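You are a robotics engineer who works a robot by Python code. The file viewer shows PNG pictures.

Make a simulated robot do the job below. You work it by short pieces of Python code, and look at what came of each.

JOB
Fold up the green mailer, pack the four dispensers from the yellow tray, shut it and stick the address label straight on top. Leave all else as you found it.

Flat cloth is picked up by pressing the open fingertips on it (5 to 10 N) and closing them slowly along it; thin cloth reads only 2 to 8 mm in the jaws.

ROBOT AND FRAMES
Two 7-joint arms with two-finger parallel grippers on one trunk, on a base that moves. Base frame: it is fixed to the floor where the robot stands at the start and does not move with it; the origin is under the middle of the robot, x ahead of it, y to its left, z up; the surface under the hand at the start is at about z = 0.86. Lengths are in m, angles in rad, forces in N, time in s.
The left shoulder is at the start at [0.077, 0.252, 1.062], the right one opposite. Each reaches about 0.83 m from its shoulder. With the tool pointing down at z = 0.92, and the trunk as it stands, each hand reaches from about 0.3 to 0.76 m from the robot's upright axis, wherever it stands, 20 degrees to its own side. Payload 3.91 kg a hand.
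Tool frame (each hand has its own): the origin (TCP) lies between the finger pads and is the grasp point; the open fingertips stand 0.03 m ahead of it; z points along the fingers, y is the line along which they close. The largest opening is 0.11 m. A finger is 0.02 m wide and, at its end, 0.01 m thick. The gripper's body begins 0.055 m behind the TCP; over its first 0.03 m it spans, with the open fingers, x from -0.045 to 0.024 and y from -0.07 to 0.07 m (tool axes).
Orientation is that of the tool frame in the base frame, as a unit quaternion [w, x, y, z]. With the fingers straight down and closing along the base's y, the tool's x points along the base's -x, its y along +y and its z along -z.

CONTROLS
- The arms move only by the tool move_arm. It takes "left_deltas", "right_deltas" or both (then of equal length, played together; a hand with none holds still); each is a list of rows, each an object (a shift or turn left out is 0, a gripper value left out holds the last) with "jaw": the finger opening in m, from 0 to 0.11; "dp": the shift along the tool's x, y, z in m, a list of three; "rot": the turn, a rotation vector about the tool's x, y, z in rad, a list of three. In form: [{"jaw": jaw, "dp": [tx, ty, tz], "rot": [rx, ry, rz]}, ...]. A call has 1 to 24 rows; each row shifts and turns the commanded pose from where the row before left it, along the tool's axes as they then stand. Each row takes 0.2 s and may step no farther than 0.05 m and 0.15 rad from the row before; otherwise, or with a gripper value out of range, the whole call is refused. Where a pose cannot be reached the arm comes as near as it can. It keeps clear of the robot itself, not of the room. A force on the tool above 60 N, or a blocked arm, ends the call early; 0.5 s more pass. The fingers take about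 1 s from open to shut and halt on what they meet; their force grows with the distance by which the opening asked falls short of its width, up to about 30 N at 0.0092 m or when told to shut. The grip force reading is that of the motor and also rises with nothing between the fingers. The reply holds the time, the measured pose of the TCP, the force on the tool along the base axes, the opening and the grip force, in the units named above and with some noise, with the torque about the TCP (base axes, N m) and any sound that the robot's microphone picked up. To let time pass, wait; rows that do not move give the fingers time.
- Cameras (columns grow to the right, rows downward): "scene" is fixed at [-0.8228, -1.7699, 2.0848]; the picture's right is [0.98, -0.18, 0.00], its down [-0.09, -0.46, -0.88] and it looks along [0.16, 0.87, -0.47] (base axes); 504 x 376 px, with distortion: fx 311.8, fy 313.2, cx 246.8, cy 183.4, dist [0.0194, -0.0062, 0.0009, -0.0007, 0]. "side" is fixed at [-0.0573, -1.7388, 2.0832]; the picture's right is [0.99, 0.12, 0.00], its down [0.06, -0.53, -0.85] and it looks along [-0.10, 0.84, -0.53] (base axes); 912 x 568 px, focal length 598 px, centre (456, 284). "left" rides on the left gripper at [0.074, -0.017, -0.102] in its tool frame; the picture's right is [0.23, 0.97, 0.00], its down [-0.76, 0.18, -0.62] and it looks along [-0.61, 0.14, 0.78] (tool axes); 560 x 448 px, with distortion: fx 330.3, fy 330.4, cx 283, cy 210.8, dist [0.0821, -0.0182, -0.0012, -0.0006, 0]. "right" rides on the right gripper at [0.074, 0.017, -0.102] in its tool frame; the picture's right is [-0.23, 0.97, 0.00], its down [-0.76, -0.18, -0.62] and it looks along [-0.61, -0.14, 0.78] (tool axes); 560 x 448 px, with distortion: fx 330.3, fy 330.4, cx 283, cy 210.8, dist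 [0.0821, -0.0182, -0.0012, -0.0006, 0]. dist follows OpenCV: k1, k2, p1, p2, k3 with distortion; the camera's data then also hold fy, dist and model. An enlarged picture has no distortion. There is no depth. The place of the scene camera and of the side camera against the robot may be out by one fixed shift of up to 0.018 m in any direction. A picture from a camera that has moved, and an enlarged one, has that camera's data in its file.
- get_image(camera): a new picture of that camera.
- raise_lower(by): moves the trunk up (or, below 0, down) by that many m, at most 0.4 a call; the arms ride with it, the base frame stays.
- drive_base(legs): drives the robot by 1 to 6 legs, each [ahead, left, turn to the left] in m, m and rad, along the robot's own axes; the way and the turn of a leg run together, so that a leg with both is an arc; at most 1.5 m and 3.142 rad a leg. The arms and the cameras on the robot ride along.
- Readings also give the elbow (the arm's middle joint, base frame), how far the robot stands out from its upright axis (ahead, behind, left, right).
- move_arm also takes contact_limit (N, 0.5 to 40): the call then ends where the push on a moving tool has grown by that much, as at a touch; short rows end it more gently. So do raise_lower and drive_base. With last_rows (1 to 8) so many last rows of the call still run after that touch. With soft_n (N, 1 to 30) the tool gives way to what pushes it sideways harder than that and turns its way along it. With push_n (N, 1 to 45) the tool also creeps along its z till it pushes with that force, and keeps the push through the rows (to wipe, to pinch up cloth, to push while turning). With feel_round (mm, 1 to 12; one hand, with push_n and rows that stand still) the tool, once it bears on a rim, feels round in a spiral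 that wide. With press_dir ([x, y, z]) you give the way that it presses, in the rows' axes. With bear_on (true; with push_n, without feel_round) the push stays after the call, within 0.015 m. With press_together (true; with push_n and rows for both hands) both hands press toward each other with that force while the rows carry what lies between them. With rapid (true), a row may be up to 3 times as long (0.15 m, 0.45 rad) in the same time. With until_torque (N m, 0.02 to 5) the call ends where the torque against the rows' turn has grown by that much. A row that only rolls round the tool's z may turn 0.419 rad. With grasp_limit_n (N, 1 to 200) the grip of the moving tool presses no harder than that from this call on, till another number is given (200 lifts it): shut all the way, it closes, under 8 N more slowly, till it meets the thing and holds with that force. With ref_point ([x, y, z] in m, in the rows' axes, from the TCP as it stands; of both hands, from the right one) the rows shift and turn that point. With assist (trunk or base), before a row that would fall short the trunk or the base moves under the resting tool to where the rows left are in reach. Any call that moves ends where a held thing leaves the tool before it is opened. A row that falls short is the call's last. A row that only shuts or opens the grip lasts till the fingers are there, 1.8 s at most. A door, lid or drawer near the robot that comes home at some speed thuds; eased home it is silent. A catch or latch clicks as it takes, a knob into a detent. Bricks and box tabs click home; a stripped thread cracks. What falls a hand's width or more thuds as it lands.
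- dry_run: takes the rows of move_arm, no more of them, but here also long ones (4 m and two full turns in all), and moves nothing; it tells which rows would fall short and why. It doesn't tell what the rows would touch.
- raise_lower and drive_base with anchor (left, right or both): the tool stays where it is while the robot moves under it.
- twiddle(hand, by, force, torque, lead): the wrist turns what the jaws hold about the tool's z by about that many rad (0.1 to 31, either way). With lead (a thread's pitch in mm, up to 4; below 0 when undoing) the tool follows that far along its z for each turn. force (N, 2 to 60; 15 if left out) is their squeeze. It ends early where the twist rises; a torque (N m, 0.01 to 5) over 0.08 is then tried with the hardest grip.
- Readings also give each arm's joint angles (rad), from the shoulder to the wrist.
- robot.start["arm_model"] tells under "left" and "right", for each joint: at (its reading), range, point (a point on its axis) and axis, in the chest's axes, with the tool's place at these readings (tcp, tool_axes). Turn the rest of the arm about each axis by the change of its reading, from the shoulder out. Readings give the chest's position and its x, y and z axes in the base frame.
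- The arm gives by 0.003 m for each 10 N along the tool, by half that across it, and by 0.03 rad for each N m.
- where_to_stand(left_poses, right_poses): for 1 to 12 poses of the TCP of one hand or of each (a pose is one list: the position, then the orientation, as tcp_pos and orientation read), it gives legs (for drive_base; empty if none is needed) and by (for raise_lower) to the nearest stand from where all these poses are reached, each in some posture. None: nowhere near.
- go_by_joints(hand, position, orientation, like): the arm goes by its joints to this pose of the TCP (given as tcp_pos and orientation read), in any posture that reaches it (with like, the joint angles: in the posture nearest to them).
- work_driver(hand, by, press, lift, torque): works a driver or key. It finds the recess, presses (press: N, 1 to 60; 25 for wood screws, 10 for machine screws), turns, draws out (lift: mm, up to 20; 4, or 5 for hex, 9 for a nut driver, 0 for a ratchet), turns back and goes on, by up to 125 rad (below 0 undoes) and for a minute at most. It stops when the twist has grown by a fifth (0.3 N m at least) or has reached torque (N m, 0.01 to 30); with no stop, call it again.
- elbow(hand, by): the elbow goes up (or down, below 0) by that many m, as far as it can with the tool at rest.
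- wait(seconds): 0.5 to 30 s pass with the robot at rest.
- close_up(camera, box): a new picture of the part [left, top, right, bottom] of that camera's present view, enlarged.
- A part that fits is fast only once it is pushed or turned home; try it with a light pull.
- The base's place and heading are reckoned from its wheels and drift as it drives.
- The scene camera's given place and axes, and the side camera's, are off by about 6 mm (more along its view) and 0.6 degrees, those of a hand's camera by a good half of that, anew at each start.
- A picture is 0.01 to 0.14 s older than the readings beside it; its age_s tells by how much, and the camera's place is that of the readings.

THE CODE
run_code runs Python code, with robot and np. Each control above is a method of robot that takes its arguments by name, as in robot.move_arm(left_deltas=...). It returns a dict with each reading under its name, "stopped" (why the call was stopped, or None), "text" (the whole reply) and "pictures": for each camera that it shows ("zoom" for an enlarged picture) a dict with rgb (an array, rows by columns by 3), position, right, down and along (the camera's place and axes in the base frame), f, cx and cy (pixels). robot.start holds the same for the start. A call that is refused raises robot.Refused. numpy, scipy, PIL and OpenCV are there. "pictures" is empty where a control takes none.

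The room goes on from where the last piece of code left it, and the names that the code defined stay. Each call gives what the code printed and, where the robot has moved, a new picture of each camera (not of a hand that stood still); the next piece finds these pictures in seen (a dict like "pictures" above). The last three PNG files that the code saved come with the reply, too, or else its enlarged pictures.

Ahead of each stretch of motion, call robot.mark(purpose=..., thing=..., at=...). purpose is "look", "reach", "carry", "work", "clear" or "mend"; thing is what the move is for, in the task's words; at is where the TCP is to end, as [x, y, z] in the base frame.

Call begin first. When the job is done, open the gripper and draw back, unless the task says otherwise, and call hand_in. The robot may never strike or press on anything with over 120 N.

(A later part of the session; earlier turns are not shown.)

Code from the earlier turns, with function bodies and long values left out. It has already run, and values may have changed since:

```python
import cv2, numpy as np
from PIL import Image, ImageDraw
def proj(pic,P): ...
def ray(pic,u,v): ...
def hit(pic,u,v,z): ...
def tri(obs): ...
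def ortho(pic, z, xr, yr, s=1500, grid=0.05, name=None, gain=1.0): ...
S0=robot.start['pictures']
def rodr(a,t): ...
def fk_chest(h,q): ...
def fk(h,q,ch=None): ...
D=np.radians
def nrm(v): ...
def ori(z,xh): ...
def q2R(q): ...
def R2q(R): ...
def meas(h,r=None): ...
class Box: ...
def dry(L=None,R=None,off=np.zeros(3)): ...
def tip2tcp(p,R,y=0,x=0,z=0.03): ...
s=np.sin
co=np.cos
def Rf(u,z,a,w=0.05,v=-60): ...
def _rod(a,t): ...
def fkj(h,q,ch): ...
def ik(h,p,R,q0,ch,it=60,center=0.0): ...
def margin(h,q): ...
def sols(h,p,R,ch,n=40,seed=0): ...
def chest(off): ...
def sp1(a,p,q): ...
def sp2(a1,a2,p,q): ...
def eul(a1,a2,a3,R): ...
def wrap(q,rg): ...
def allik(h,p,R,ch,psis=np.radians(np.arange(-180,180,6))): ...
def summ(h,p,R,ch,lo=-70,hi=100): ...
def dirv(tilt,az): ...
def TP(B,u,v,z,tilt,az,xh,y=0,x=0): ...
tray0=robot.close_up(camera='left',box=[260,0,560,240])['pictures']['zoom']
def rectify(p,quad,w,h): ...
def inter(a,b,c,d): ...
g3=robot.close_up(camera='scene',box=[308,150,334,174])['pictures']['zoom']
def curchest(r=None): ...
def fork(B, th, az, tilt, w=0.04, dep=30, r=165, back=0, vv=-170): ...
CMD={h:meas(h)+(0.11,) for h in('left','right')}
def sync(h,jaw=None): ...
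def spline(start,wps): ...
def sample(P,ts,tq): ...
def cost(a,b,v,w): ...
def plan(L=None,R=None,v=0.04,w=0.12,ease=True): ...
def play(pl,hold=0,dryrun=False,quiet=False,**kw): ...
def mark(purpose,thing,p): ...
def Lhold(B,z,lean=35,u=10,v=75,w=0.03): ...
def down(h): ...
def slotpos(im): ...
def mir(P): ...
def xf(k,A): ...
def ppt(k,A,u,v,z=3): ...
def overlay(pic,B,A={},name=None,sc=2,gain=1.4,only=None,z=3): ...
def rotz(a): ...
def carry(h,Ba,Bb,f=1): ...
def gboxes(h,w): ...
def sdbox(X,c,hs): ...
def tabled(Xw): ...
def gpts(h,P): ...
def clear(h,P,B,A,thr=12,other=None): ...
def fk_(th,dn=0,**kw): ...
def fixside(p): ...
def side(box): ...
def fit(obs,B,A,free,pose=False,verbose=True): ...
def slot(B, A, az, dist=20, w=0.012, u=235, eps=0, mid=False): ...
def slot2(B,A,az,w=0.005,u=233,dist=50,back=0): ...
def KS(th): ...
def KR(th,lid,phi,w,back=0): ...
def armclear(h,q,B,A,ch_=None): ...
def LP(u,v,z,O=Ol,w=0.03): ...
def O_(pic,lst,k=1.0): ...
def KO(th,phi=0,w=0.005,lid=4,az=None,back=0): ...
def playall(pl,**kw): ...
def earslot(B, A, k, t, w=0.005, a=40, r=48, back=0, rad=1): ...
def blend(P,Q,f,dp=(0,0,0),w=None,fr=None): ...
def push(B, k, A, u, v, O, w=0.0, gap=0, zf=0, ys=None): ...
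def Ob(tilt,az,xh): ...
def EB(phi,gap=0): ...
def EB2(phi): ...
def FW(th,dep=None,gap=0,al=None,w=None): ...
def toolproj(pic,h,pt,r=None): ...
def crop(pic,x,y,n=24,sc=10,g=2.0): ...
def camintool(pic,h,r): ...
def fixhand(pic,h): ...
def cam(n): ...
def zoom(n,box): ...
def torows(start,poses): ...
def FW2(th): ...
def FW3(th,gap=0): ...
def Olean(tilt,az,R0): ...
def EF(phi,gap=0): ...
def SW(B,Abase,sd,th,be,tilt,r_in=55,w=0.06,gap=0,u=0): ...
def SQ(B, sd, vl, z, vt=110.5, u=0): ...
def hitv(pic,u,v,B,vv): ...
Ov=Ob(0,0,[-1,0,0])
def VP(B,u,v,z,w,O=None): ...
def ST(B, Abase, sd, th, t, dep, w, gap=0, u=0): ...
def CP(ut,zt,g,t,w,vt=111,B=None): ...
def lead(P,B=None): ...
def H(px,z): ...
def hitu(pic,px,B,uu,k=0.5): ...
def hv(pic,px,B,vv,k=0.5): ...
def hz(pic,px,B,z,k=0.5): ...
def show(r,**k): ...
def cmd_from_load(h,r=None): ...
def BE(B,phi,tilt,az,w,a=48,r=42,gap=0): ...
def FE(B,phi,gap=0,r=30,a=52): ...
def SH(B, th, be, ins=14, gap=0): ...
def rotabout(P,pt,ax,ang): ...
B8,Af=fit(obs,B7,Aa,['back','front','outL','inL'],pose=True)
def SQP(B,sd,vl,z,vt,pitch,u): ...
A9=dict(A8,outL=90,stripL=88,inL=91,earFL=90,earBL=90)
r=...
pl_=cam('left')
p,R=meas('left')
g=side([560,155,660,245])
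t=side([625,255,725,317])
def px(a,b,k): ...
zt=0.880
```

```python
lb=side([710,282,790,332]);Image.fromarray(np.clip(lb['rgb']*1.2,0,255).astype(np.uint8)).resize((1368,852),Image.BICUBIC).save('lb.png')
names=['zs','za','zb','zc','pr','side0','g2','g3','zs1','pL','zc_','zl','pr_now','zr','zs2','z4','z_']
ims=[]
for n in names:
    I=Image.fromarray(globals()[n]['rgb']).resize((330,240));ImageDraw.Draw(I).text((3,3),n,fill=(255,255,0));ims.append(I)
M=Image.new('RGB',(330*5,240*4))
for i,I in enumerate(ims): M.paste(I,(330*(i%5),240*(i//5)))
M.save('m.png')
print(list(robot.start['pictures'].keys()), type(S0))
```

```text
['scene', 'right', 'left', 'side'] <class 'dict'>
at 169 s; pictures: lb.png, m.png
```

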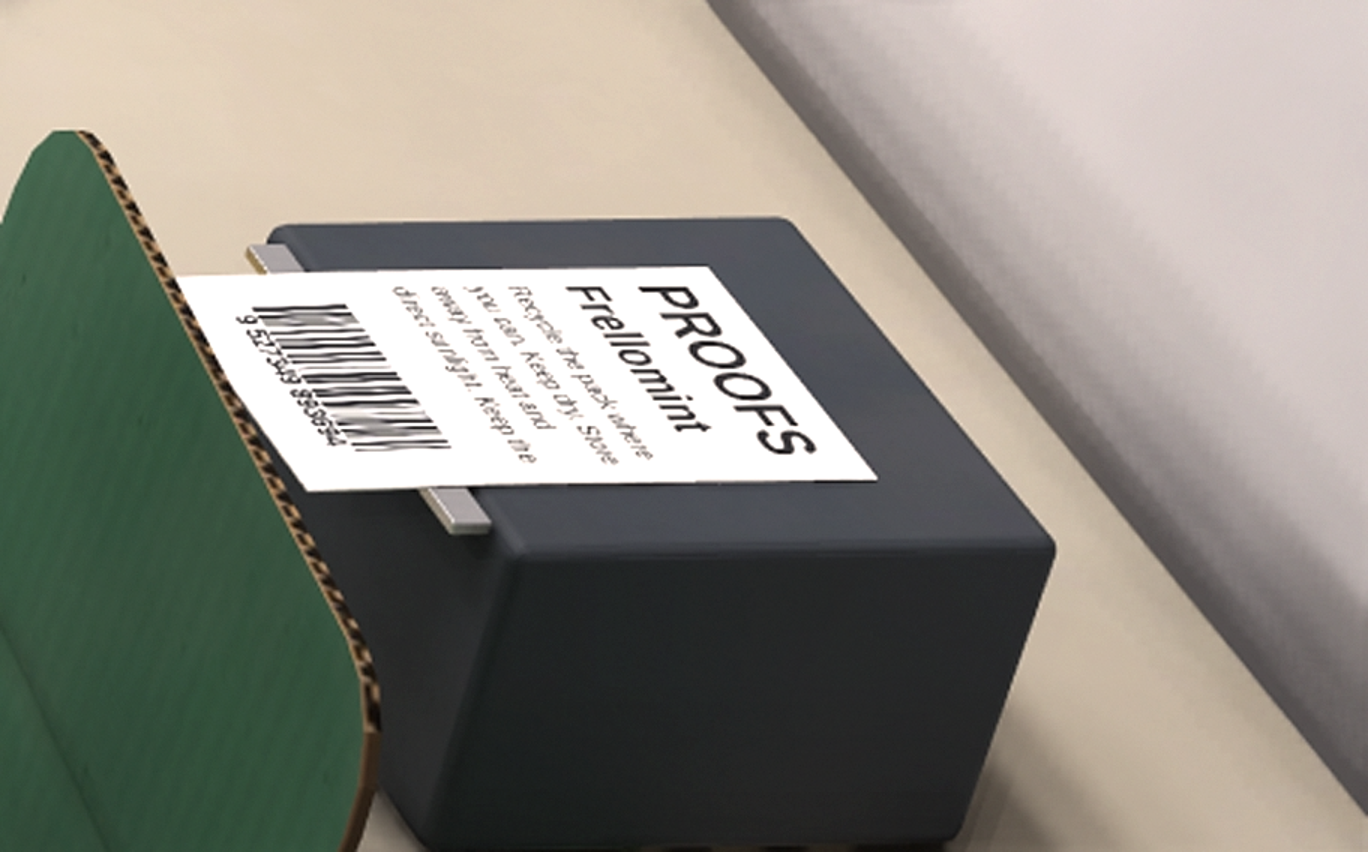

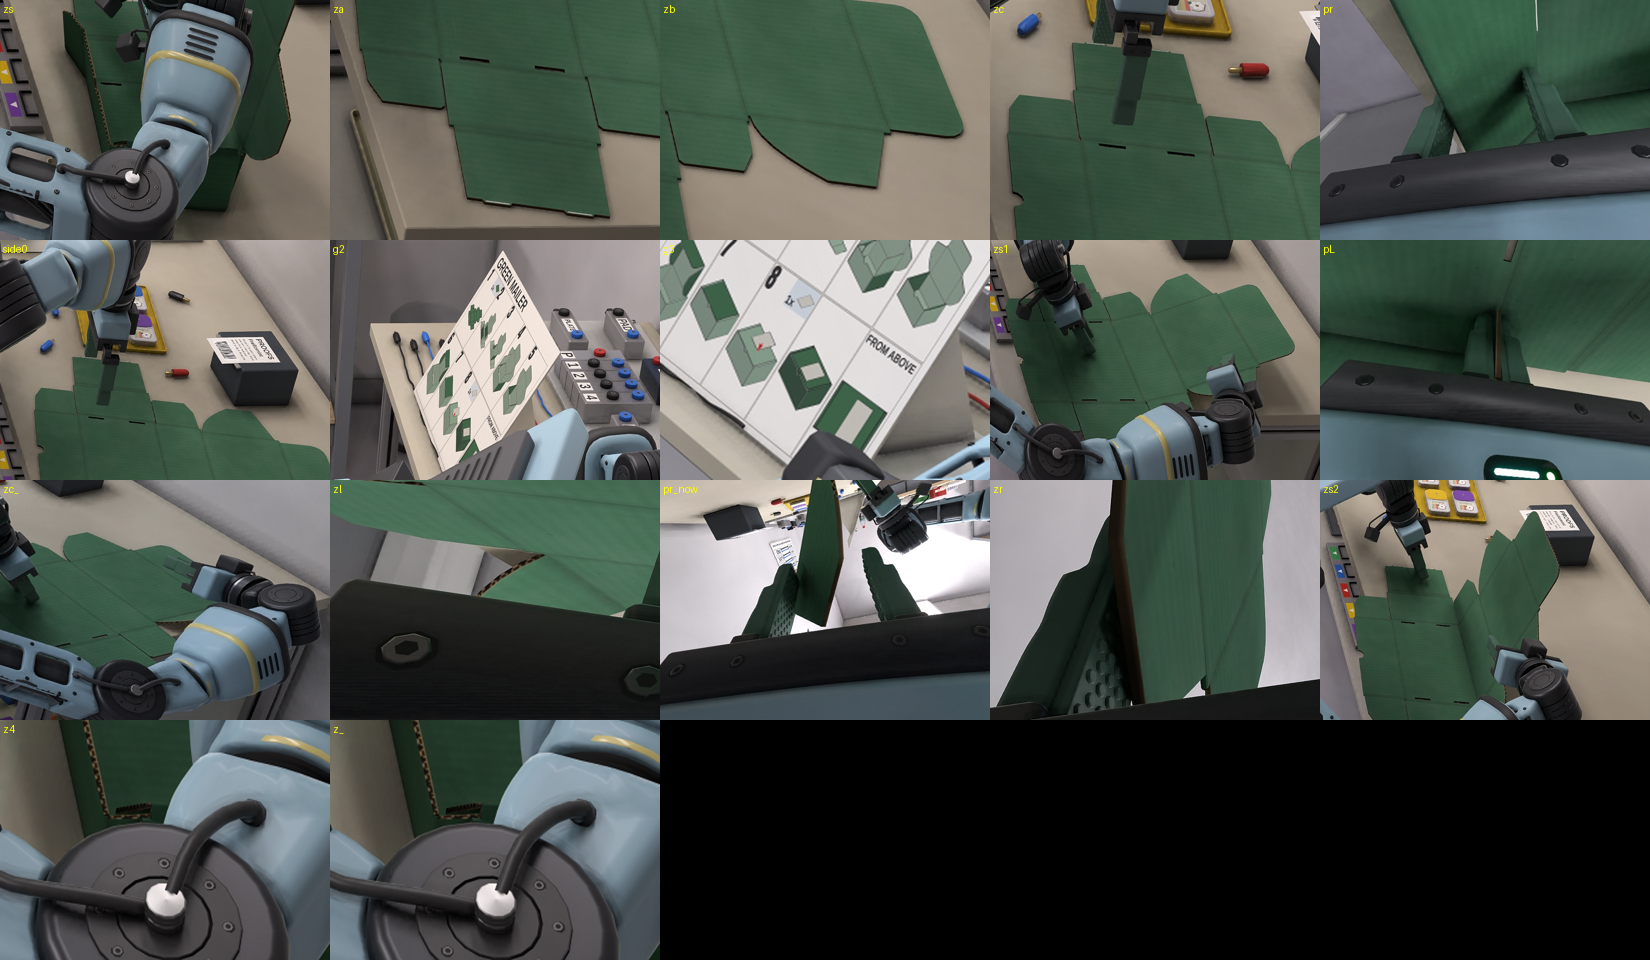

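```python
k=1/1.5
def vert(pic,bot,top,z0):
    b=hit(pic,*px(*bot,k),z0);zs_=np.linspace(z0,z0+0.15,600)
    e=[np.linalg.norm(proj(pic,np.r_[b[:2],z])-np.array(px(*top,k))) for z in zs_];i=np.argmin(e);return b.round(4),round(zs_[i],4),round(e[i],1)
print(vert(lb,(425,848),(513,552),0.8625),vert(lb,(957,840),(1055,545),0.8625))
for z in(0.925,0.935,0.945):
    C=[hit(lb,*px(*a,k),z) for a in[(178,277),(306,491),(877,479),(710,267)]]
    print(z,[c[:2].round(4).tolist() for c in C],[round(np.linalg.norm(C[i]-C[(i+1)%4])*1000,1) for i in range(4)],np.degrees(np.arctan2(*(C[2]-C[1])[1::-1])).round(1), hit(lb,*px(447,525,k),z).round(4))
for n in('left','right'):
    Image.fromarray(np.clip(S0[n]['rgb']*1.2,0,255).astype(np.uint8)).resize((1120,896),Image.BICUBIC).save(n+'0.png');print(S0[n]['position'])
Image.fromarray(g3['rgb']).resize((g3['rgb'].shape[1]*2,g3['rgb'].shape[0]*2),Image.BICUBIC).save('g3.png')
```

```text
(array([0.6942, 0.003 , 0.8625]), np.float64(0.9341), np.float64(2.1)) (array([0.8003, 0.0191, 0.8625]), np.float64(0.9341), np.float64(1.9))
0.925 [[0.6581, 0.1112], [0.6645, 0.0343], [0.7786, 0.0529], [0.7677, 0.1288]] [np.float64(77.1), np.float64(115.6), np.float64(76.6), np.float64(110.9)] 9.3 [0.6892 0.0255 0.925 ]
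0.935 [[0.6521, 0.0952], [0.6584, 0.019], [0.7715, 0.0375], [0.7607, 0.1127]] [np.float64(76.5), np.float64(114.6), np.float64(76.0), np.float64(110.0)] 9.3 [0.6829 0.0103 0.935 ]
0.945 [[0.6461, 0.0792], [0.6523, 0.0037], [0.7644, 0.022], [0.7537, 0.0965]] [np.float64(75.8), np.float64(113.6), np.float64(75.3), np.float64(109.0)] 9.3 [ 0.6766 -0.0049  0.945 ]
[0.4053 0.1262 1.1694]
[ 0.2869 -0.2224  1.1913]
at 169 s; pictures: left0.png, right0.png, g3.png
```

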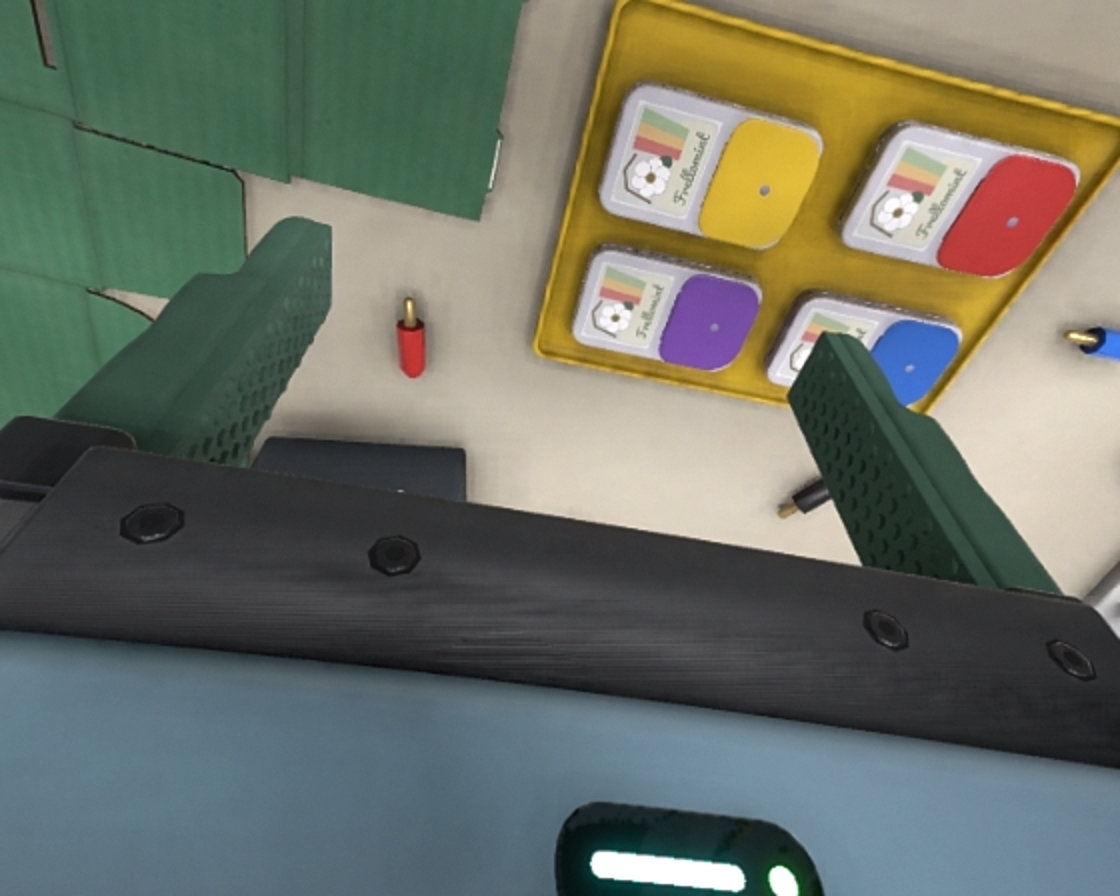

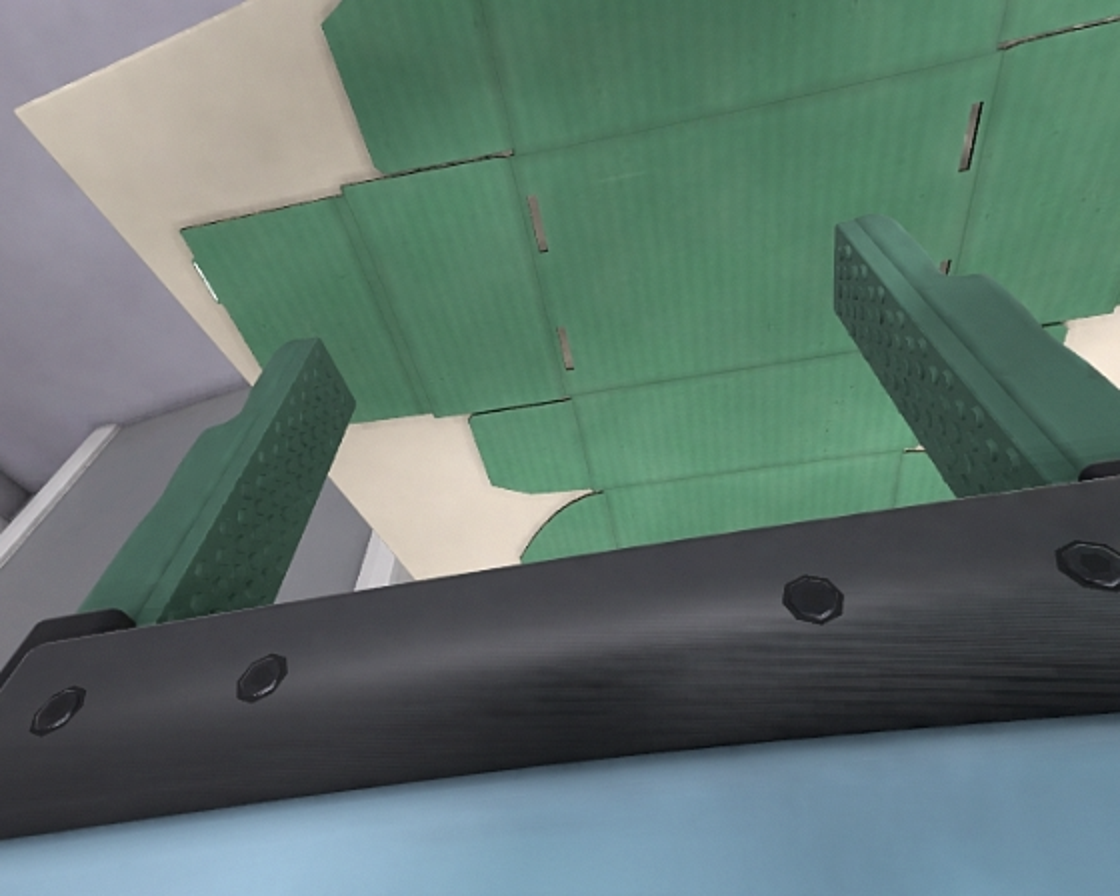

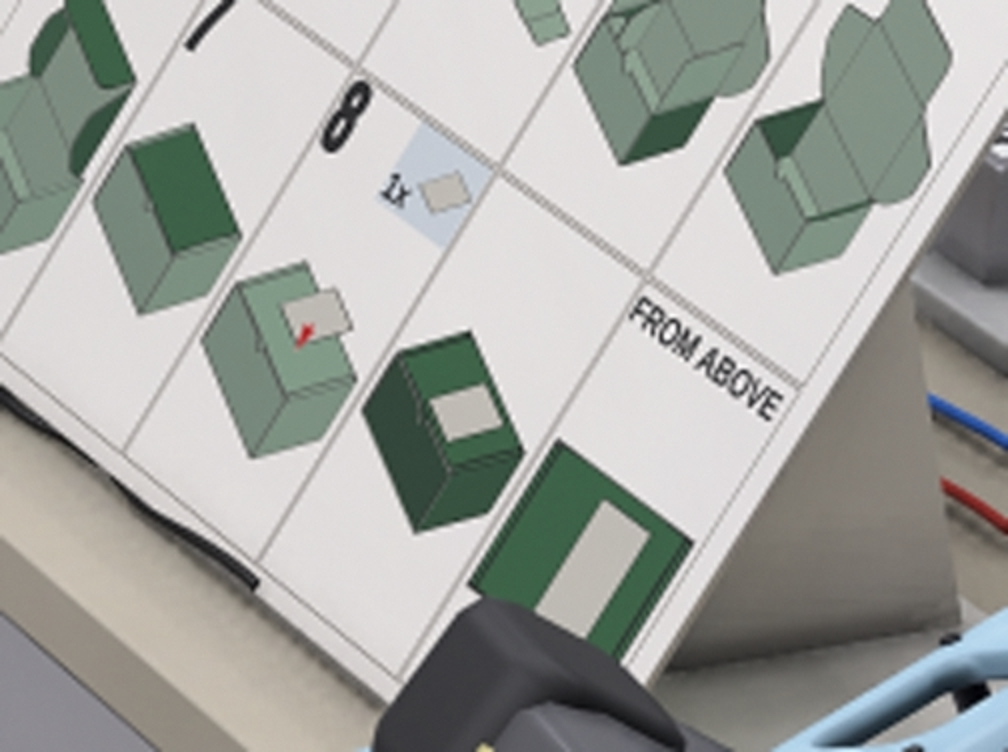

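```python
def DP(B,A,sd,gam=20,a=91,d=33,w=0.0,back=0,off=0):
    sg=1 if sd=='L' else -1;R,t=xf('dust'+sd,A);ea=np.array([1.,0,0]);ed=np.array([0,sg,0.])
    z=-(co(D(gam))*ea+s(D(gam))*ed);x=-s(D(gam))*ea+co(D(gam))*ed;O=np.stack([x,np.cross(z,x),z],1)
    T=np.array([155+a,sg*(97.5+d),1.5+off])-(30+back)*z
    return (B.P(*(R@T+t)),B.R@R@O,w)
def TU(B,A,sd,r=48,ins=15,w=0.0,back=0,cs=-1,gam=0,off=0):
    sg=1 if sd=='L' else -1;R,t=xf('tuck',A);et=np.array([1.,0,0]);ev=np.array([0,sg,0.])
    z=-(co(D(gam))*ev+s(D(gam))*et);x=cs*(co(D(gam))*et-s(D(gam))*ev);O=np.stack([x,np.cross(z,x),z],1)
    T=np.array([294+r,sg*(93-ins),1.5+off])-(30+back)*z
    return (B.P(*(R@T+t)),B.R@R@O,w)
def LH(tip,az,tilt,cside):
    z=np.array([co(D(az))*co(D(tilt)),s(D(az))*co(D(tilt)),-s(D(tilt))]);O=ori(z,[-s(D(az))*cside,co(D(az))*cside,0])
    return (tip2tcp(np.array(tip),O),O,0.0)
def best(h,P,ch,sg=-1,lo=-60,hi=80):
    o=[x for x in allik(h,P[0],P[1],ch,np.radians(np.arange(lo,hi,6))) if np.sign(x[1][5])==sg]
    if not o: return '   --   '
    b=max(o,key=lambda x:margin(h,x[1]));return '%.2f/%+3d'%(margin(h,b[1]),b[0])+' '+str(b[1].round(1))
ch0=curchest()
def chat(x,y): return dict(p=ch0['p']+np.array([x+0.092,y+0.2935,0]),R=ch0['R'])
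Ak=dict(A9,earBL=90,earFL=90)
for (xr,yr,xc,yc) in[(-0.04,-0.17,0.48,-0.18)]:
    ch=chat(xr,yr);Bt=Box([xc,yc,0.8595],D(2));print('==',xr,yr,xc,yc)
    for n,p in dict(yel=(0.485,0.208),pur=(0.554,0.212),red=(0.476,0.32),blu=(0.5545,0.319)).items():
        print(n,best('left',(np.r_[p,0.898],Ov),ch),best('left',(np.r_[p,0.96],Ov),ch))
    for f,l in((0,0),(45,0),(95,0),(95,56)):
        Aa=dict(Ak,dustL=f,dustR=f,lid=l);print('dust',f,l,best('left',DP(Bt,Aa,'L'),ch),best('right',DP(Bt,Aa,'R'),ch))
    for cs in(-1,1):
      for f,l in((0,50),(50,50),(97,50),(97,68)):
        Aa=dict(Ak,dustL=90,dustR=90,lid=l,tuck=f);print('tuck',cs,f,l,best('left',TU(Bt,Aa,'L',cs=cs),ch),best('right',TU(Bt,Aa,'R',cs=cs),ch))
    for h,azs in(('left',(9,-20,-35)),('right',(9,30,45))):
      for az in azs:
        for cs in(1,-1):
            print('label',h,az,cs,best(h,LH((0.67,0.059,0.936),az,4,cs),ch),'|',best(h,LH(Bt.P(-30,-20,100),az-7,10,cs),ch),'| +',best(h,LH((0.67,0.059,0.936),az,4,cs),ch,1)[:8],best(h,LH(Bt.P(-30,-20,100),az-7,10,cs),ch,1)[:8])
```

```text
== -0.04 -0.17 0.48 -0.18
yel 0.48/ +6 [ 2.4  1.1 -1.8  1.7  1.7 -1.5  0.6] 0.44/+12 [-0.4  2.1  1.1  1.7  1.9 -1.5  0.6]
pur 0.53/+12 [ 2.4  0.9 -1.9  1.4  1.8 -1.5  0.5] 0.43/+12 [ 2.5  0.8 -1.9  1.3  1.8 -1.6  0.4]
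red 0.56/+18 [-0.4  2.   0.8  1.5  1.8 -1.4  0.3] 0.51/+18 [-0.2  2.1  0.7  1.5  1.9 -1.5  0.3]
blu 0.51/+12 [ 2.4  1.  -1.9  1.1  1.8 -1.5  0.2] 0.42/+12 [ 2.5  0.9 -2.   1.1  1.8 -1.6  0.1]
dust 0 0 0.42/+12 [ 2.5  0.4 -1.8  1.1  2.2 -1.6 -0.8] 0.38/+18 [ 2.6  0.4 -1.9  1.   2.3 -1.6 -1. ]
dust 45 0 0.46/ +0 [ 2.5  0.5 -1.5  1.5  1.8 -1.5  0.2] 0.45/ +0 [ 2.5  0.5 -1.5  1.4  1.9 -1.6  0.1]
dust 95 0 0.38/+12 [ 2.6  0.4 -1.6  1.5  1.7 -1.6  1.2] 0.38/+12 [ 2.6  0.4 -1.7  1.5  1.8 -1.6  1.1]
dust 95 56 0.11/+18 [ 2.4  0.4 -1.9  2.4  0.5 -1.9  2.1] 0.06/-59 [ 1.2  0.2 -0.7  2.5 -0.3 -1.9  0.7]
tuck -1 0 50 0.47/-59 [ 1.3  0.5 -0.2  2.   1.9 -1.1 -1.3] 0.56/-59 [ 1.3  0.5 -0.2  1.9  2.  -1.2 -1.4]
tuck -1 50 50 0.42/-59 [ 1.1  0.5 -0.2  2.1  1.9 -1.1 -2.2] 0.51/-59 [ 1.1  0.5 -0.2  2.   2.  -1.2 -2.3]
tuck -1 97 50 0.34/+24 [-0.6  2.2  0.9  2.  -2.5 -0.7  1.5] 0.32/-24 [ 1.4  0.9 -0.8  1.9  2.5 -0.8  2.6]
tuck -1 97 68 0.48/-36 [ 1.1  0.8 -0.6  2.   2.2 -0.8  2.5] 0.56/-36 [ 1.1  0.8 -0.5  1.9  2.3 -1.   2.4]
tuck 1 0 50 0.47/-59 [ 1.2  0.5 -0.2  2.   1.9 -1.1  1.8] 0.56/-59 [ 1.3  0.5 -0.2  1.9  2.  -1.2  1.7]
tuck 1 50 50 0.41/-59 [ 1.1  0.5 -0.2  2.1  1.9 -1.1  0.9] 0.51/-59 [ 1.1  0.5 -0.2  2.   2.  -1.2  0.8]
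tuck 1 97 50 0.50/-59 [ 1.1  0.5 -0.2  2.   1.9 -1.2 -0.1] 0.59/-59 [ 1.1  0.5 -0.2  1.9  2.  -1.3 -0.1]
tuck 1 97 68 0.48/-59 [ 1.   0.5 -0.2  2.   1.9 -1.2 -0.5] 0.57/-59 [ 1.   0.5 -0.2  1.9  2.  -1.3 -0.5]
label left 9 1 0.67/-59 [ 1.1  0.3 -0.5  1.8 -0.4 -1.  -0.8] | 0.22/-59 [ 1.2 -0.1 -1.1  2.2 -0.8 -1.8 -0.8] | + 0.13/-59 0.22/-59
label left 9 -1 0.63/-59 [ 1.1  0.3 -0.5  1.8 -0.4 -1.   2.4] | 0.22/-59 [ 1.2 -0.1 -1.1  2.2 -0.8 -1.8  2.4] | + 0.13/-59 0.22/-59
label left -20 1 0.71/-59 [ 1.1  0.4 -0.2  1.8  0.6 -0.6 -1.5] | 0.14/-59 [ 1.1  0.2 -0.9  2.4 -0.2 -1.4 -0.9] | + 0.28/+24    --   
label left -20 -1 0.71/-59 [ 1.1  0.4 -0.2  1.8  0.6 -0.6  1.6] | 0.14/-59 [ 1.1  0.2 -0.9  2.4 -0.2 -1.4  2.2] | + 0.28/+24    --   
label left -35 1 0.86/-59 [ 1.1  0.5 -0.2  1.7  1.2 -0.7 -2.1] | 0.14/-59 [ 1.1  0.3 -0.7  2.4  0.2 -1.1 -1.2] | + 0.86/-59    --   
label left -35 -1 0.86/-59 [ 1.1  0.5 -0.2  1.7  1.2 -0.7  1. ] | 0.14/-59 [ 1.1  0.3 -0.7  2.4  0.2 -1.1  2. ] | + 0.86/-59    --   
label right 9 1    --    | 0.14/-59 [ 1.1  0.1 -1.   2.4 -0.6 -1.7  2.3] | +    --    0.14/-59
label right 9 -1    --    | 0.14/-59 [ 1.1  0.1 -1.   2.4 -0.6 -1.7 -0.8] | +    --    0.14/-59
label right 30 1 0.18/+12 [ 2.1 -0.2 -1.9  1.  -0.1 -0.7 -2.8] | 0.02/-59 [ 1.   0.3 -0.8  2.5 -0.2 -1.4  2.2] | + 0.10/-54    --   
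label right 30 -1 0.21/ -6 [ 1.9 -0.2 -1.6  1.  -0.2 -0.7  0.1] | 0.02/-59 [ 1.   0.3 -0.8  2.5 -0.2 -1.4 -1. ] | + 0.10/-54    --   
label right 45 1 0.28/+12 [ 2.1 -0.1 -1.8  1.  -0.4 -0.4 -2.6] | 0.03/-59 [ 1.   0.4 -0.6  2.5  0.3 -1.1  1.9] | + 0.17/+36 0.01/+48
label right 45 -1 0.30/ -6 [ 1.9 -0.1 -1.6  1.  -0.3 -0.3  0.1] | 0.03/-59 [ 1.   0.4 -0.6  2.5  0.3 -1.1 -1.2] | + 0.17/+36 0.01/+48
at 169 s; pictures: none, as the robot has not moved
```

```python
for (xr,yr,xc,yc) in[(-0.06,-0.16,0.50,-0.18),(-0.06,-0.16,0.53,-0.18),(-0.092,-0.13,0.50,-0.17)]:
    ch=chat(xr,yr);Bt=Box([xc,yc,0.8595],D(2));print('==',xr,yr,xc,yc)
    for n,p in dict(blu=(0.5545,0.319)).items():
        print(n,best('left',(np.r_[p,0.898],Ov),ch),best('left',(np.r_[p,0.96],Ov),ch))
    for gam in(12,20):
      for f,l in((0,0),(95,0),(95,30),(95,52)):
        Aa=dict(Ak,dustL=f,dustR=f,lid=l);print('dust',gam,f,l,best('left',DP(Bt,Aa,'L',gam),ch),best('right',DP(Bt,Aa,'R',gam),ch))
    for cs in(1,):
      for f,l in((0,45),(97,68)):
        Aa=dict(Ak,dustL=90,dustR=90,lid=l,tuck=f);print('tuck',cs,f,l,best('left',TU(Bt,Aa,'L',cs=cs),ch),best('right',TU(Bt,Aa,'R',cs=cs),ch))
    for h,azs in(('left',(9,-15)),):
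      for az in azs:
        for cs in(1,):
            print('label',h,az,cs,best(h,LH((0.67,0.059,0.936),az,4,cs),ch),'|',best(h,LH(Bt.P(-30,-20,100),az-7,10,cs),ch,lo=-30))
```

```text
== -0.06 -0.16 0.5 -0.18
blu 0.51/+18 [ 2.4  0.9 -2.1  1.   1.9 -1.5  0.1] 0.41/+18 [ 2.6  0.8 -2.1  1.   1.9 -1.6  0.1]
dust 12 0 0 0.35/+36 [ 2.6  0.1 -2.1  0.7  2.5 -1.7 -1.1] 0.29/+42 [ 2.6  0.1 -2.3  0.5  2.6 -1.7 -1.3]
dust 12 95 0 0.36/+18 [ 2.6  0.2 -1.8  1.1  1.9 -1.6  1. ] 0.36/+18 [ 2.6  0.3 -1.8  1.1  1.9 -1.6  0.9]
dust 12 95 30 0.44/+12 [ 2.5  0.4 -1.6  1.9  1.3 -1.5  1.6] 0.50/ +6 [ 2.5  0.6 -1.6  1.9  1.3 -1.5  1.4]
dust 12 95 52 0.32/+12 [ 2.4  0.4 -1.7  2.2  0.8 -1.7  1.9] 0.24/-12 [ 2.   0.6 -1.3  2.3  0.6 -1.8  1.5]
dust 20 0 0 0.40/+24 [ 2.6  0.2 -2.   0.8  2.4 -1.6 -1. ] 0.33/+29 [ 2.6  0.2 -2.1  0.6  2.5 -1.7 -1.2]
dust 20 95 0 0.38/+12 [ 2.6  0.3 -1.6  1.3  1.7 -1.6  1.1] 0.40/+12 [ 2.6  0.4 -1.7  1.3  1.7 -1.6  1. ]
dust 20 95 30 0.45/+12 [ 2.5  0.4 -1.6  2.   1.1 -1.6  1.7] 0.49/ +6 [ 2.4  0.6 -1.6  2.   1.1 -1.5  1.5]
dust 20 95 52 0.27/+18 [ 2.4  0.4 -1.8  2.2  0.6 -1.7  2. ] 0.19/-18 [ 1.8  0.6 -1.2  2.3  0.3 -1.8  1.4]
tuck 1 0 45 0.68/-59 [ 1.4  0.4 -0.3  1.8  1.9 -1.2  1.8] 0.72/-54 [ 1.4  0.6 -0.4  1.7  2.1 -1.2  1.7]
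tuck 1 97 68 0.63/-59 [ 1.1  0.4 -0.3  1.9  1.9 -1.2 -0.5] 0.74/-54 [ 1.1  0.5 -0.3  1.8  2.1 -1.2 -0.6]
label left 9 1 0.76/-54 [ 1.2  0.4 -0.6  1.8 -0.4 -1.  -0.7] | 0.25/+42 [ 2.6 -0.1 -2.1  2.   0.6 -1.8  0.8]
label left -15 1 0.76/-59 [ 1.1  0.4 -0.3  1.8  0.3 -0.6 -1.3] | 0.28/-29 [ 1.6  0.3 -1.3  2.2 -0.2 -1.5 -0.4]
== -0.06 -0.16 0.53 -0.18
blu 0.51/+18 [ 2.4  0.9 -2.1  1.   1.9 -1.5  0.1] 0.41/+18 [ 2.6  0.8 -2.1  1.   1.9 -1.6  0.1]
dust 12 0 0    --       --   
dust 12 95 0 0.36/+24 [ 2.6  0.1 -1.9  0.9  2.  -1.6  0.8] 0.35/+18 [ 2.6  0.2 -1.8  0.9  1.9 -1.7  0.7]
dust 12 95 30 0.45/+12 [ 2.5  0.4 -1.6  1.8  1.3 -1.5  1.5] 0.52/ +6 [ 2.5  0.5 -1.6  1.8  1.3 -1.5  1.3]
dust 12 95 52 0.41/+12 [ 2.4  0.4 -1.7  2.1  0.8 -1.6  1.8] 0.34/ -6 [ 2.1  0.6 -1.4  2.2  0.6 -1.6  1.5]
dust 20 0 0    --       --   
dust 20 95 0 0.39/+12 [ 2.5  0.2 -1.7  1.1  1.7 -1.6  1. ] 0.42/+12 [ 2.5  0.3 -1.7  1.1  1.7 -1.6  0.9]
dust 20 95 30 0.48/+12 [ 2.5  0.4 -1.6  1.9  1.1 -1.5  1.6] 0.54/ +6 [ 2.4  0.6 -1.6  1.9  1.1 -1.5  1.4]
dust 20 95 52 0.36/+18 [ 2.4  0.4 -1.8  2.1  0.6 -1.6  2. ] 0.29/-18 [ 1.8  0.6 -1.2  2.2  0.3 -1.7  1.4]
tuck 1 0 45 0.81/-59 [ 1.4  0.4 -0.3  1.7  1.9 -1.2  1.8] 0.71/-54 [ 1.5  0.5 -0.4  1.6  2.2 -1.2  1.6]
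tuck 1 97 68 0.76/-59 [ 1.1  0.4 -0.3  1.8  1.9 -1.2 -0.6] 0.74/-54 [ 1.2  0.5 -0.3  1.6  2.1 -1.3 -0.7]
label left 9 1 0.76/-54 [ 1.2  0.4 -0.6  1.8 -0.4 -1.  -0.7] | 0.29/+42 [ 2.6 -0.1 -2.1  2.   0.6 -1.7  0.7]
label left -15 1 0.76/-59 [ 1.1  0.4 -0.3  1.8  0.3 -0.6 -1.3] | 0.37/-29 [ 1.6  0.3 -1.2  2.1 -0.1 -1.4 -0.4]
== -0.092 -0.13 0.5 -0.17
blu 0.53/+18 [ 2.4  0.7 -2.   0.9  1.9 -1.5  0.1] 0.43/+18 [ 2.5  0.7 -2.   0.8  1.9 -1.6  0.1]
dust 12 0 0    --       --   
dust 12 95 0 0.36/+24 [ 2.6  0.  -1.9  0.8  2.  -1.6  0.8] 0.36/+18 [ 2.6  0.2 -1.8  0.9  1.9 -1.6  0.7]
dust 12 95 30 0.47/+12 [ 2.5  0.4 -1.6  1.7  1.3 -1.5  1.5] 0.50/ +6 [ 2.5  0.6 -1.6  1.8  1.3 -1.4  1.3]
dust 12 95 52 0.46/+18 [ 2.5  0.4 -1.8  2.1  0.8 -1.5  1.9] 0.32/-18 [ 1.9  0.6 -1.2  2.2  0.5 -1.7  1.3]
dust 20 0 0    --       --   
dust 20 95 0 0.39/+18 [ 2.6  0.1 -1.7  1.   1.8 -1.6  1. ] 0.41/+12 [ 2.6  0.3 -1.7  1.2  1.7 -1.6  0.9]
dust 20 95 30 0.49/+12 [ 2.5  0.4 -1.6  1.8  1.1 -1.5  1.6] 0.53/ +6 [ 2.4  0.6 -1.6  1.9  1.1 -1.4  1.4]
dust 20 95 52 0.41/+24 [ 2.5  0.3 -1.9  2.1  0.7 -1.6  2. ] 0.27/-36 [ 1.5  0.5 -0.9  2.2  0.2 -1.7  1.1]
tuck 1 0 45 0.82/-54 [ 1.5  0.4 -0.5  1.7  2.  -1.1  1.7] 0.68/-54 [ 1.5  0.6 -0.4  1.6  2.2 -1.3  1.6]
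tuck 1 97 68 0.76/-59 [ 1.2  0.4 -0.4  1.7  1.9 -1.1 -0.6] 0.70/-54 [ 1.2  0.5 -0.3  1.6  2.1 -1.3 -0.7]
label left 9 1 0.87/-24 [ 1.6  0.5 -1.2  1.6 -0.3 -1.1 -0.2] | 0.28/+36 [ 2.5 -0.1 -2.1  1.9  0.6 -1.7  0.7]
label left -15 1 0.90/-42 [ 1.3  0.5 -0.7  1.6  0.1 -0.6 -0.8] | 0.42/-29 [ 1.6  0.3 -1.3  2.1 -0.1 -1.4 -0.4]
at 169 s; pictures: none, as the robot has not moved
```

```python
DRV=np.array([0.032,0.124,0])
O8=Ob(8,0,[-1,0,0])
def GP(x,y,z,w,yaw=0): R=rotz(D(yaw))@O8;return (tip2tcp(np.array([x,y,z]),R),R,w)
CMD['left']=(*cmd_from_load('left'),0.009)
pL,RL_=meas('left');pR,RR_=meas('right')
Wl=[(pL+np.array([0,0,0.006]),RL_,0.03),(pL+np.array([-0.008,0.002,0.07]),RL_,0.045),(pL+np.array([0.0,0.05,0.105]),blend((pL,RL_,0),GP(0,0,0,0),0.5)[1],0.08),GP(0.478-DRV[0],0.208-DRV[1],0.945,0.102)]
pl=plan(L=Wl,v=0.034);n=len(pl['left']);print(n,[clear('left',P,B8,A9,thr=4) for P in pl['left']])
Rup=(pR+np.array([0,0,0.012]),_rod(B8.R[:,0],D(0.8))@RR_,None)
R0_=CMD['right']
pl['right']=[(*blend((*R0_[:2],0),(*Rup[:2],0),f)[:2],None) for f in np.r_[np.zeros(n-5),0.15,0.4,0.7,0.92,1]]
mark('reach','dispensers in the yellow tray',Wl[-1][0])
r=play(pl)
ps=side([600,290,790,409]);overlay(ps,B8,A9,'s.png',sc=1.5,gain=1.8)
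```

```text
13 ['body/earFL -0, body/outL -4, body/stripL -4, body/inL -4', '', '', '', '', '', '', '', '', '', '', '', '']
t 173.2 stopped: None
  left [0.442, 0.0859, 0.963] [0.2, 0.6, 0.1] [0.01, 0.03, -0.02] 0.1022 0.0 [2.396, 1.101, -1.63, 1.735, 1.637, -1.625, 0.634]
  right [0.432, -0.402, 0.907] [-0.5, 0.6, -1.1] [-0.08, 0.01, 0.0] 0.0093 17.2 [2.187, 0.576, -1.55, 1.976, 1.262, -1.524, 1.367]
  >> left joints allow a turn about the tool's z of: [3.491, -2.269] | right joints allow a turn about the tool's z of: [1.92, -4.363]
  err left [  0.2   1.9 -11.7] [ 0.2  1.  -0.1]
  err right [-3.   0.7 -5.3] [-0.6 -0.7 -0.5]
at 173 s; pictures: scene, right, left, side, s.png
```

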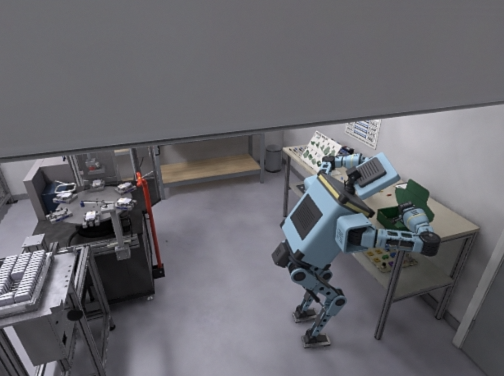

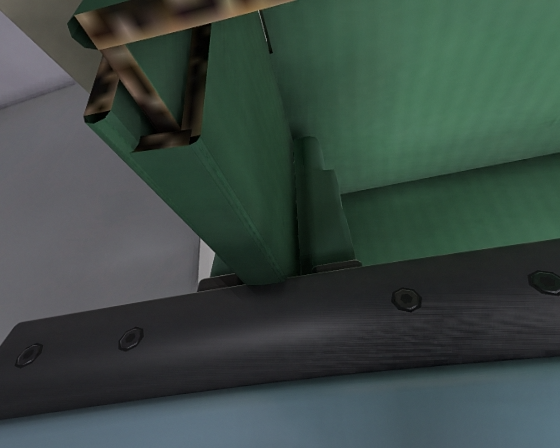

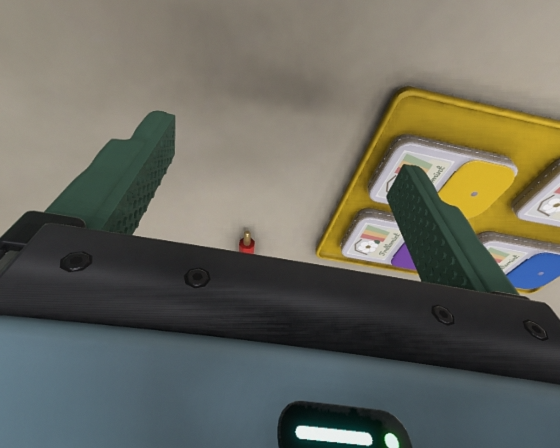

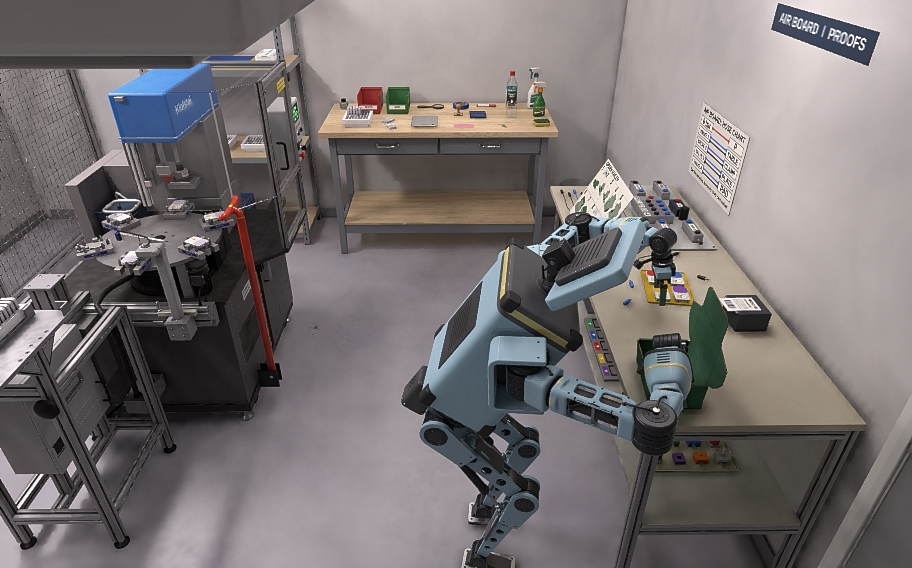

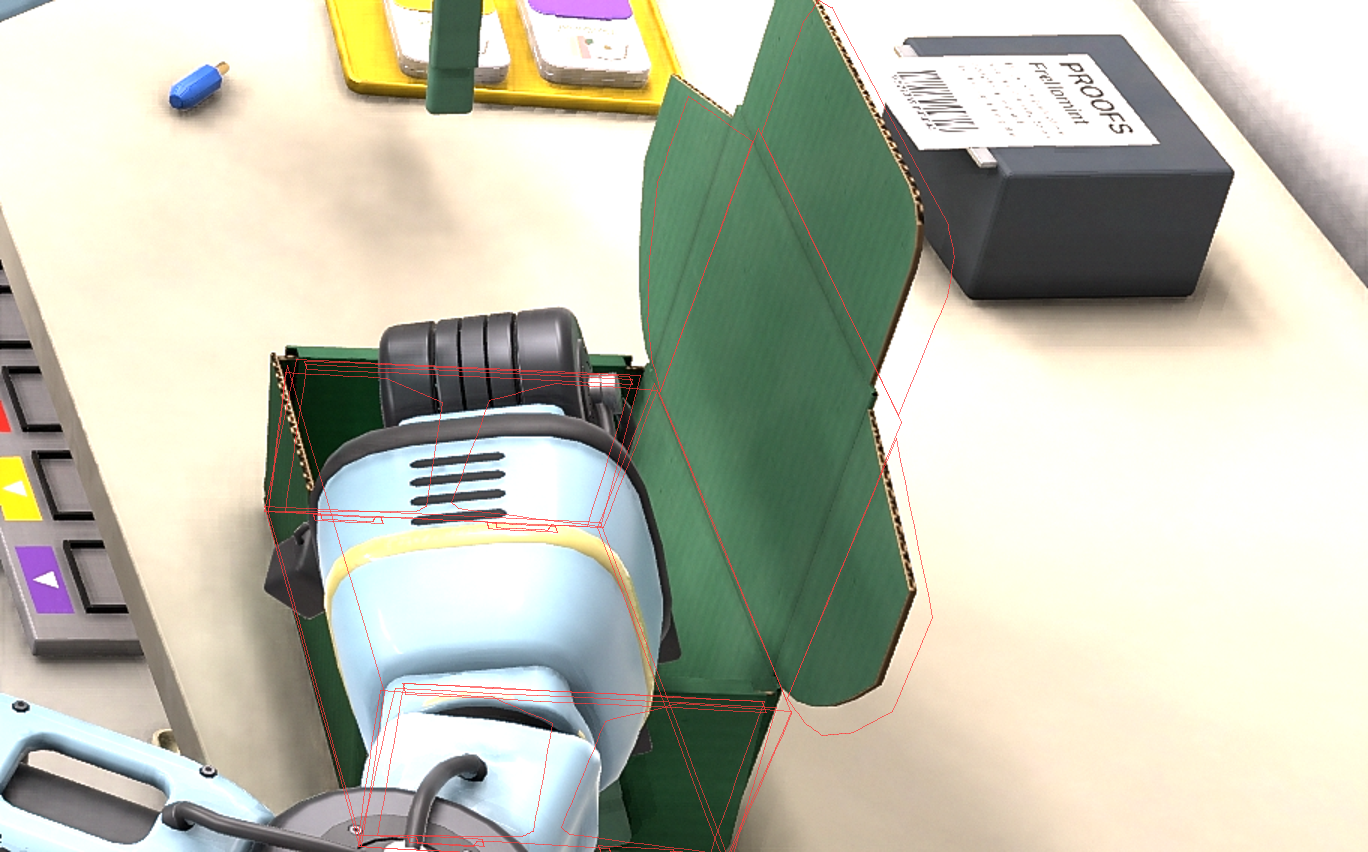

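```python
pR0,RR0=meas('right')
mark('carry','green mailer',pR0+DRV)
r=robot.drive_base(legs=[[0.032,0.124,0.0]]);show(r);sync('left');sync('right')
print([l for l in r['text'].split('\n') if l.startswith(('robot','chest'))])
pl_=cam('left');ps=side([600,262,790,381])
Image.fromarray(np.clip(ps['rgb']*1.6,0,255).astype(np.uint8)).resize((1368,852),Image.BICUBIC).save('s.png')
zl=zoom('left',[130,20,470,292])
ortho(zl,0.876,(0.42,0.62),(0.13,0.40),s=4000,grid=0.02,name='o.png',gain=1.2)
```

```text
t 175.4 stopped: None
  left [0.4757, 0.2078, 0.9634] [-0.2, 0.7, -0.3] [-0.01, 0.01, 0.03] 0.1022 0.0 [2.396, 1.1, -1.63, 1.735, 1.639, -1.627, 0.635]
  right [0.4649, -0.2772, 0.907] [0.2, -0.6, -1.0] [-0.1, 0.02, 0.05] 0.0093 16.7 [2.187, 0.576, -1.55, 1.976, 1.262, -1.524, 1.367]
['robot x, y, heading: [-0.0566, -0.1688, 0.0]', 'chest position: [0.0024, -0.1679, 1.0692]', 'chest axes: [[0.8435, -0.0005, -0.5371], [0.0008, 1.0, 0.0002], [0.5371, -0.0005, 0.8435]]']
at 175 s; pictures: scene, right, left, side, s.png, o.png
```

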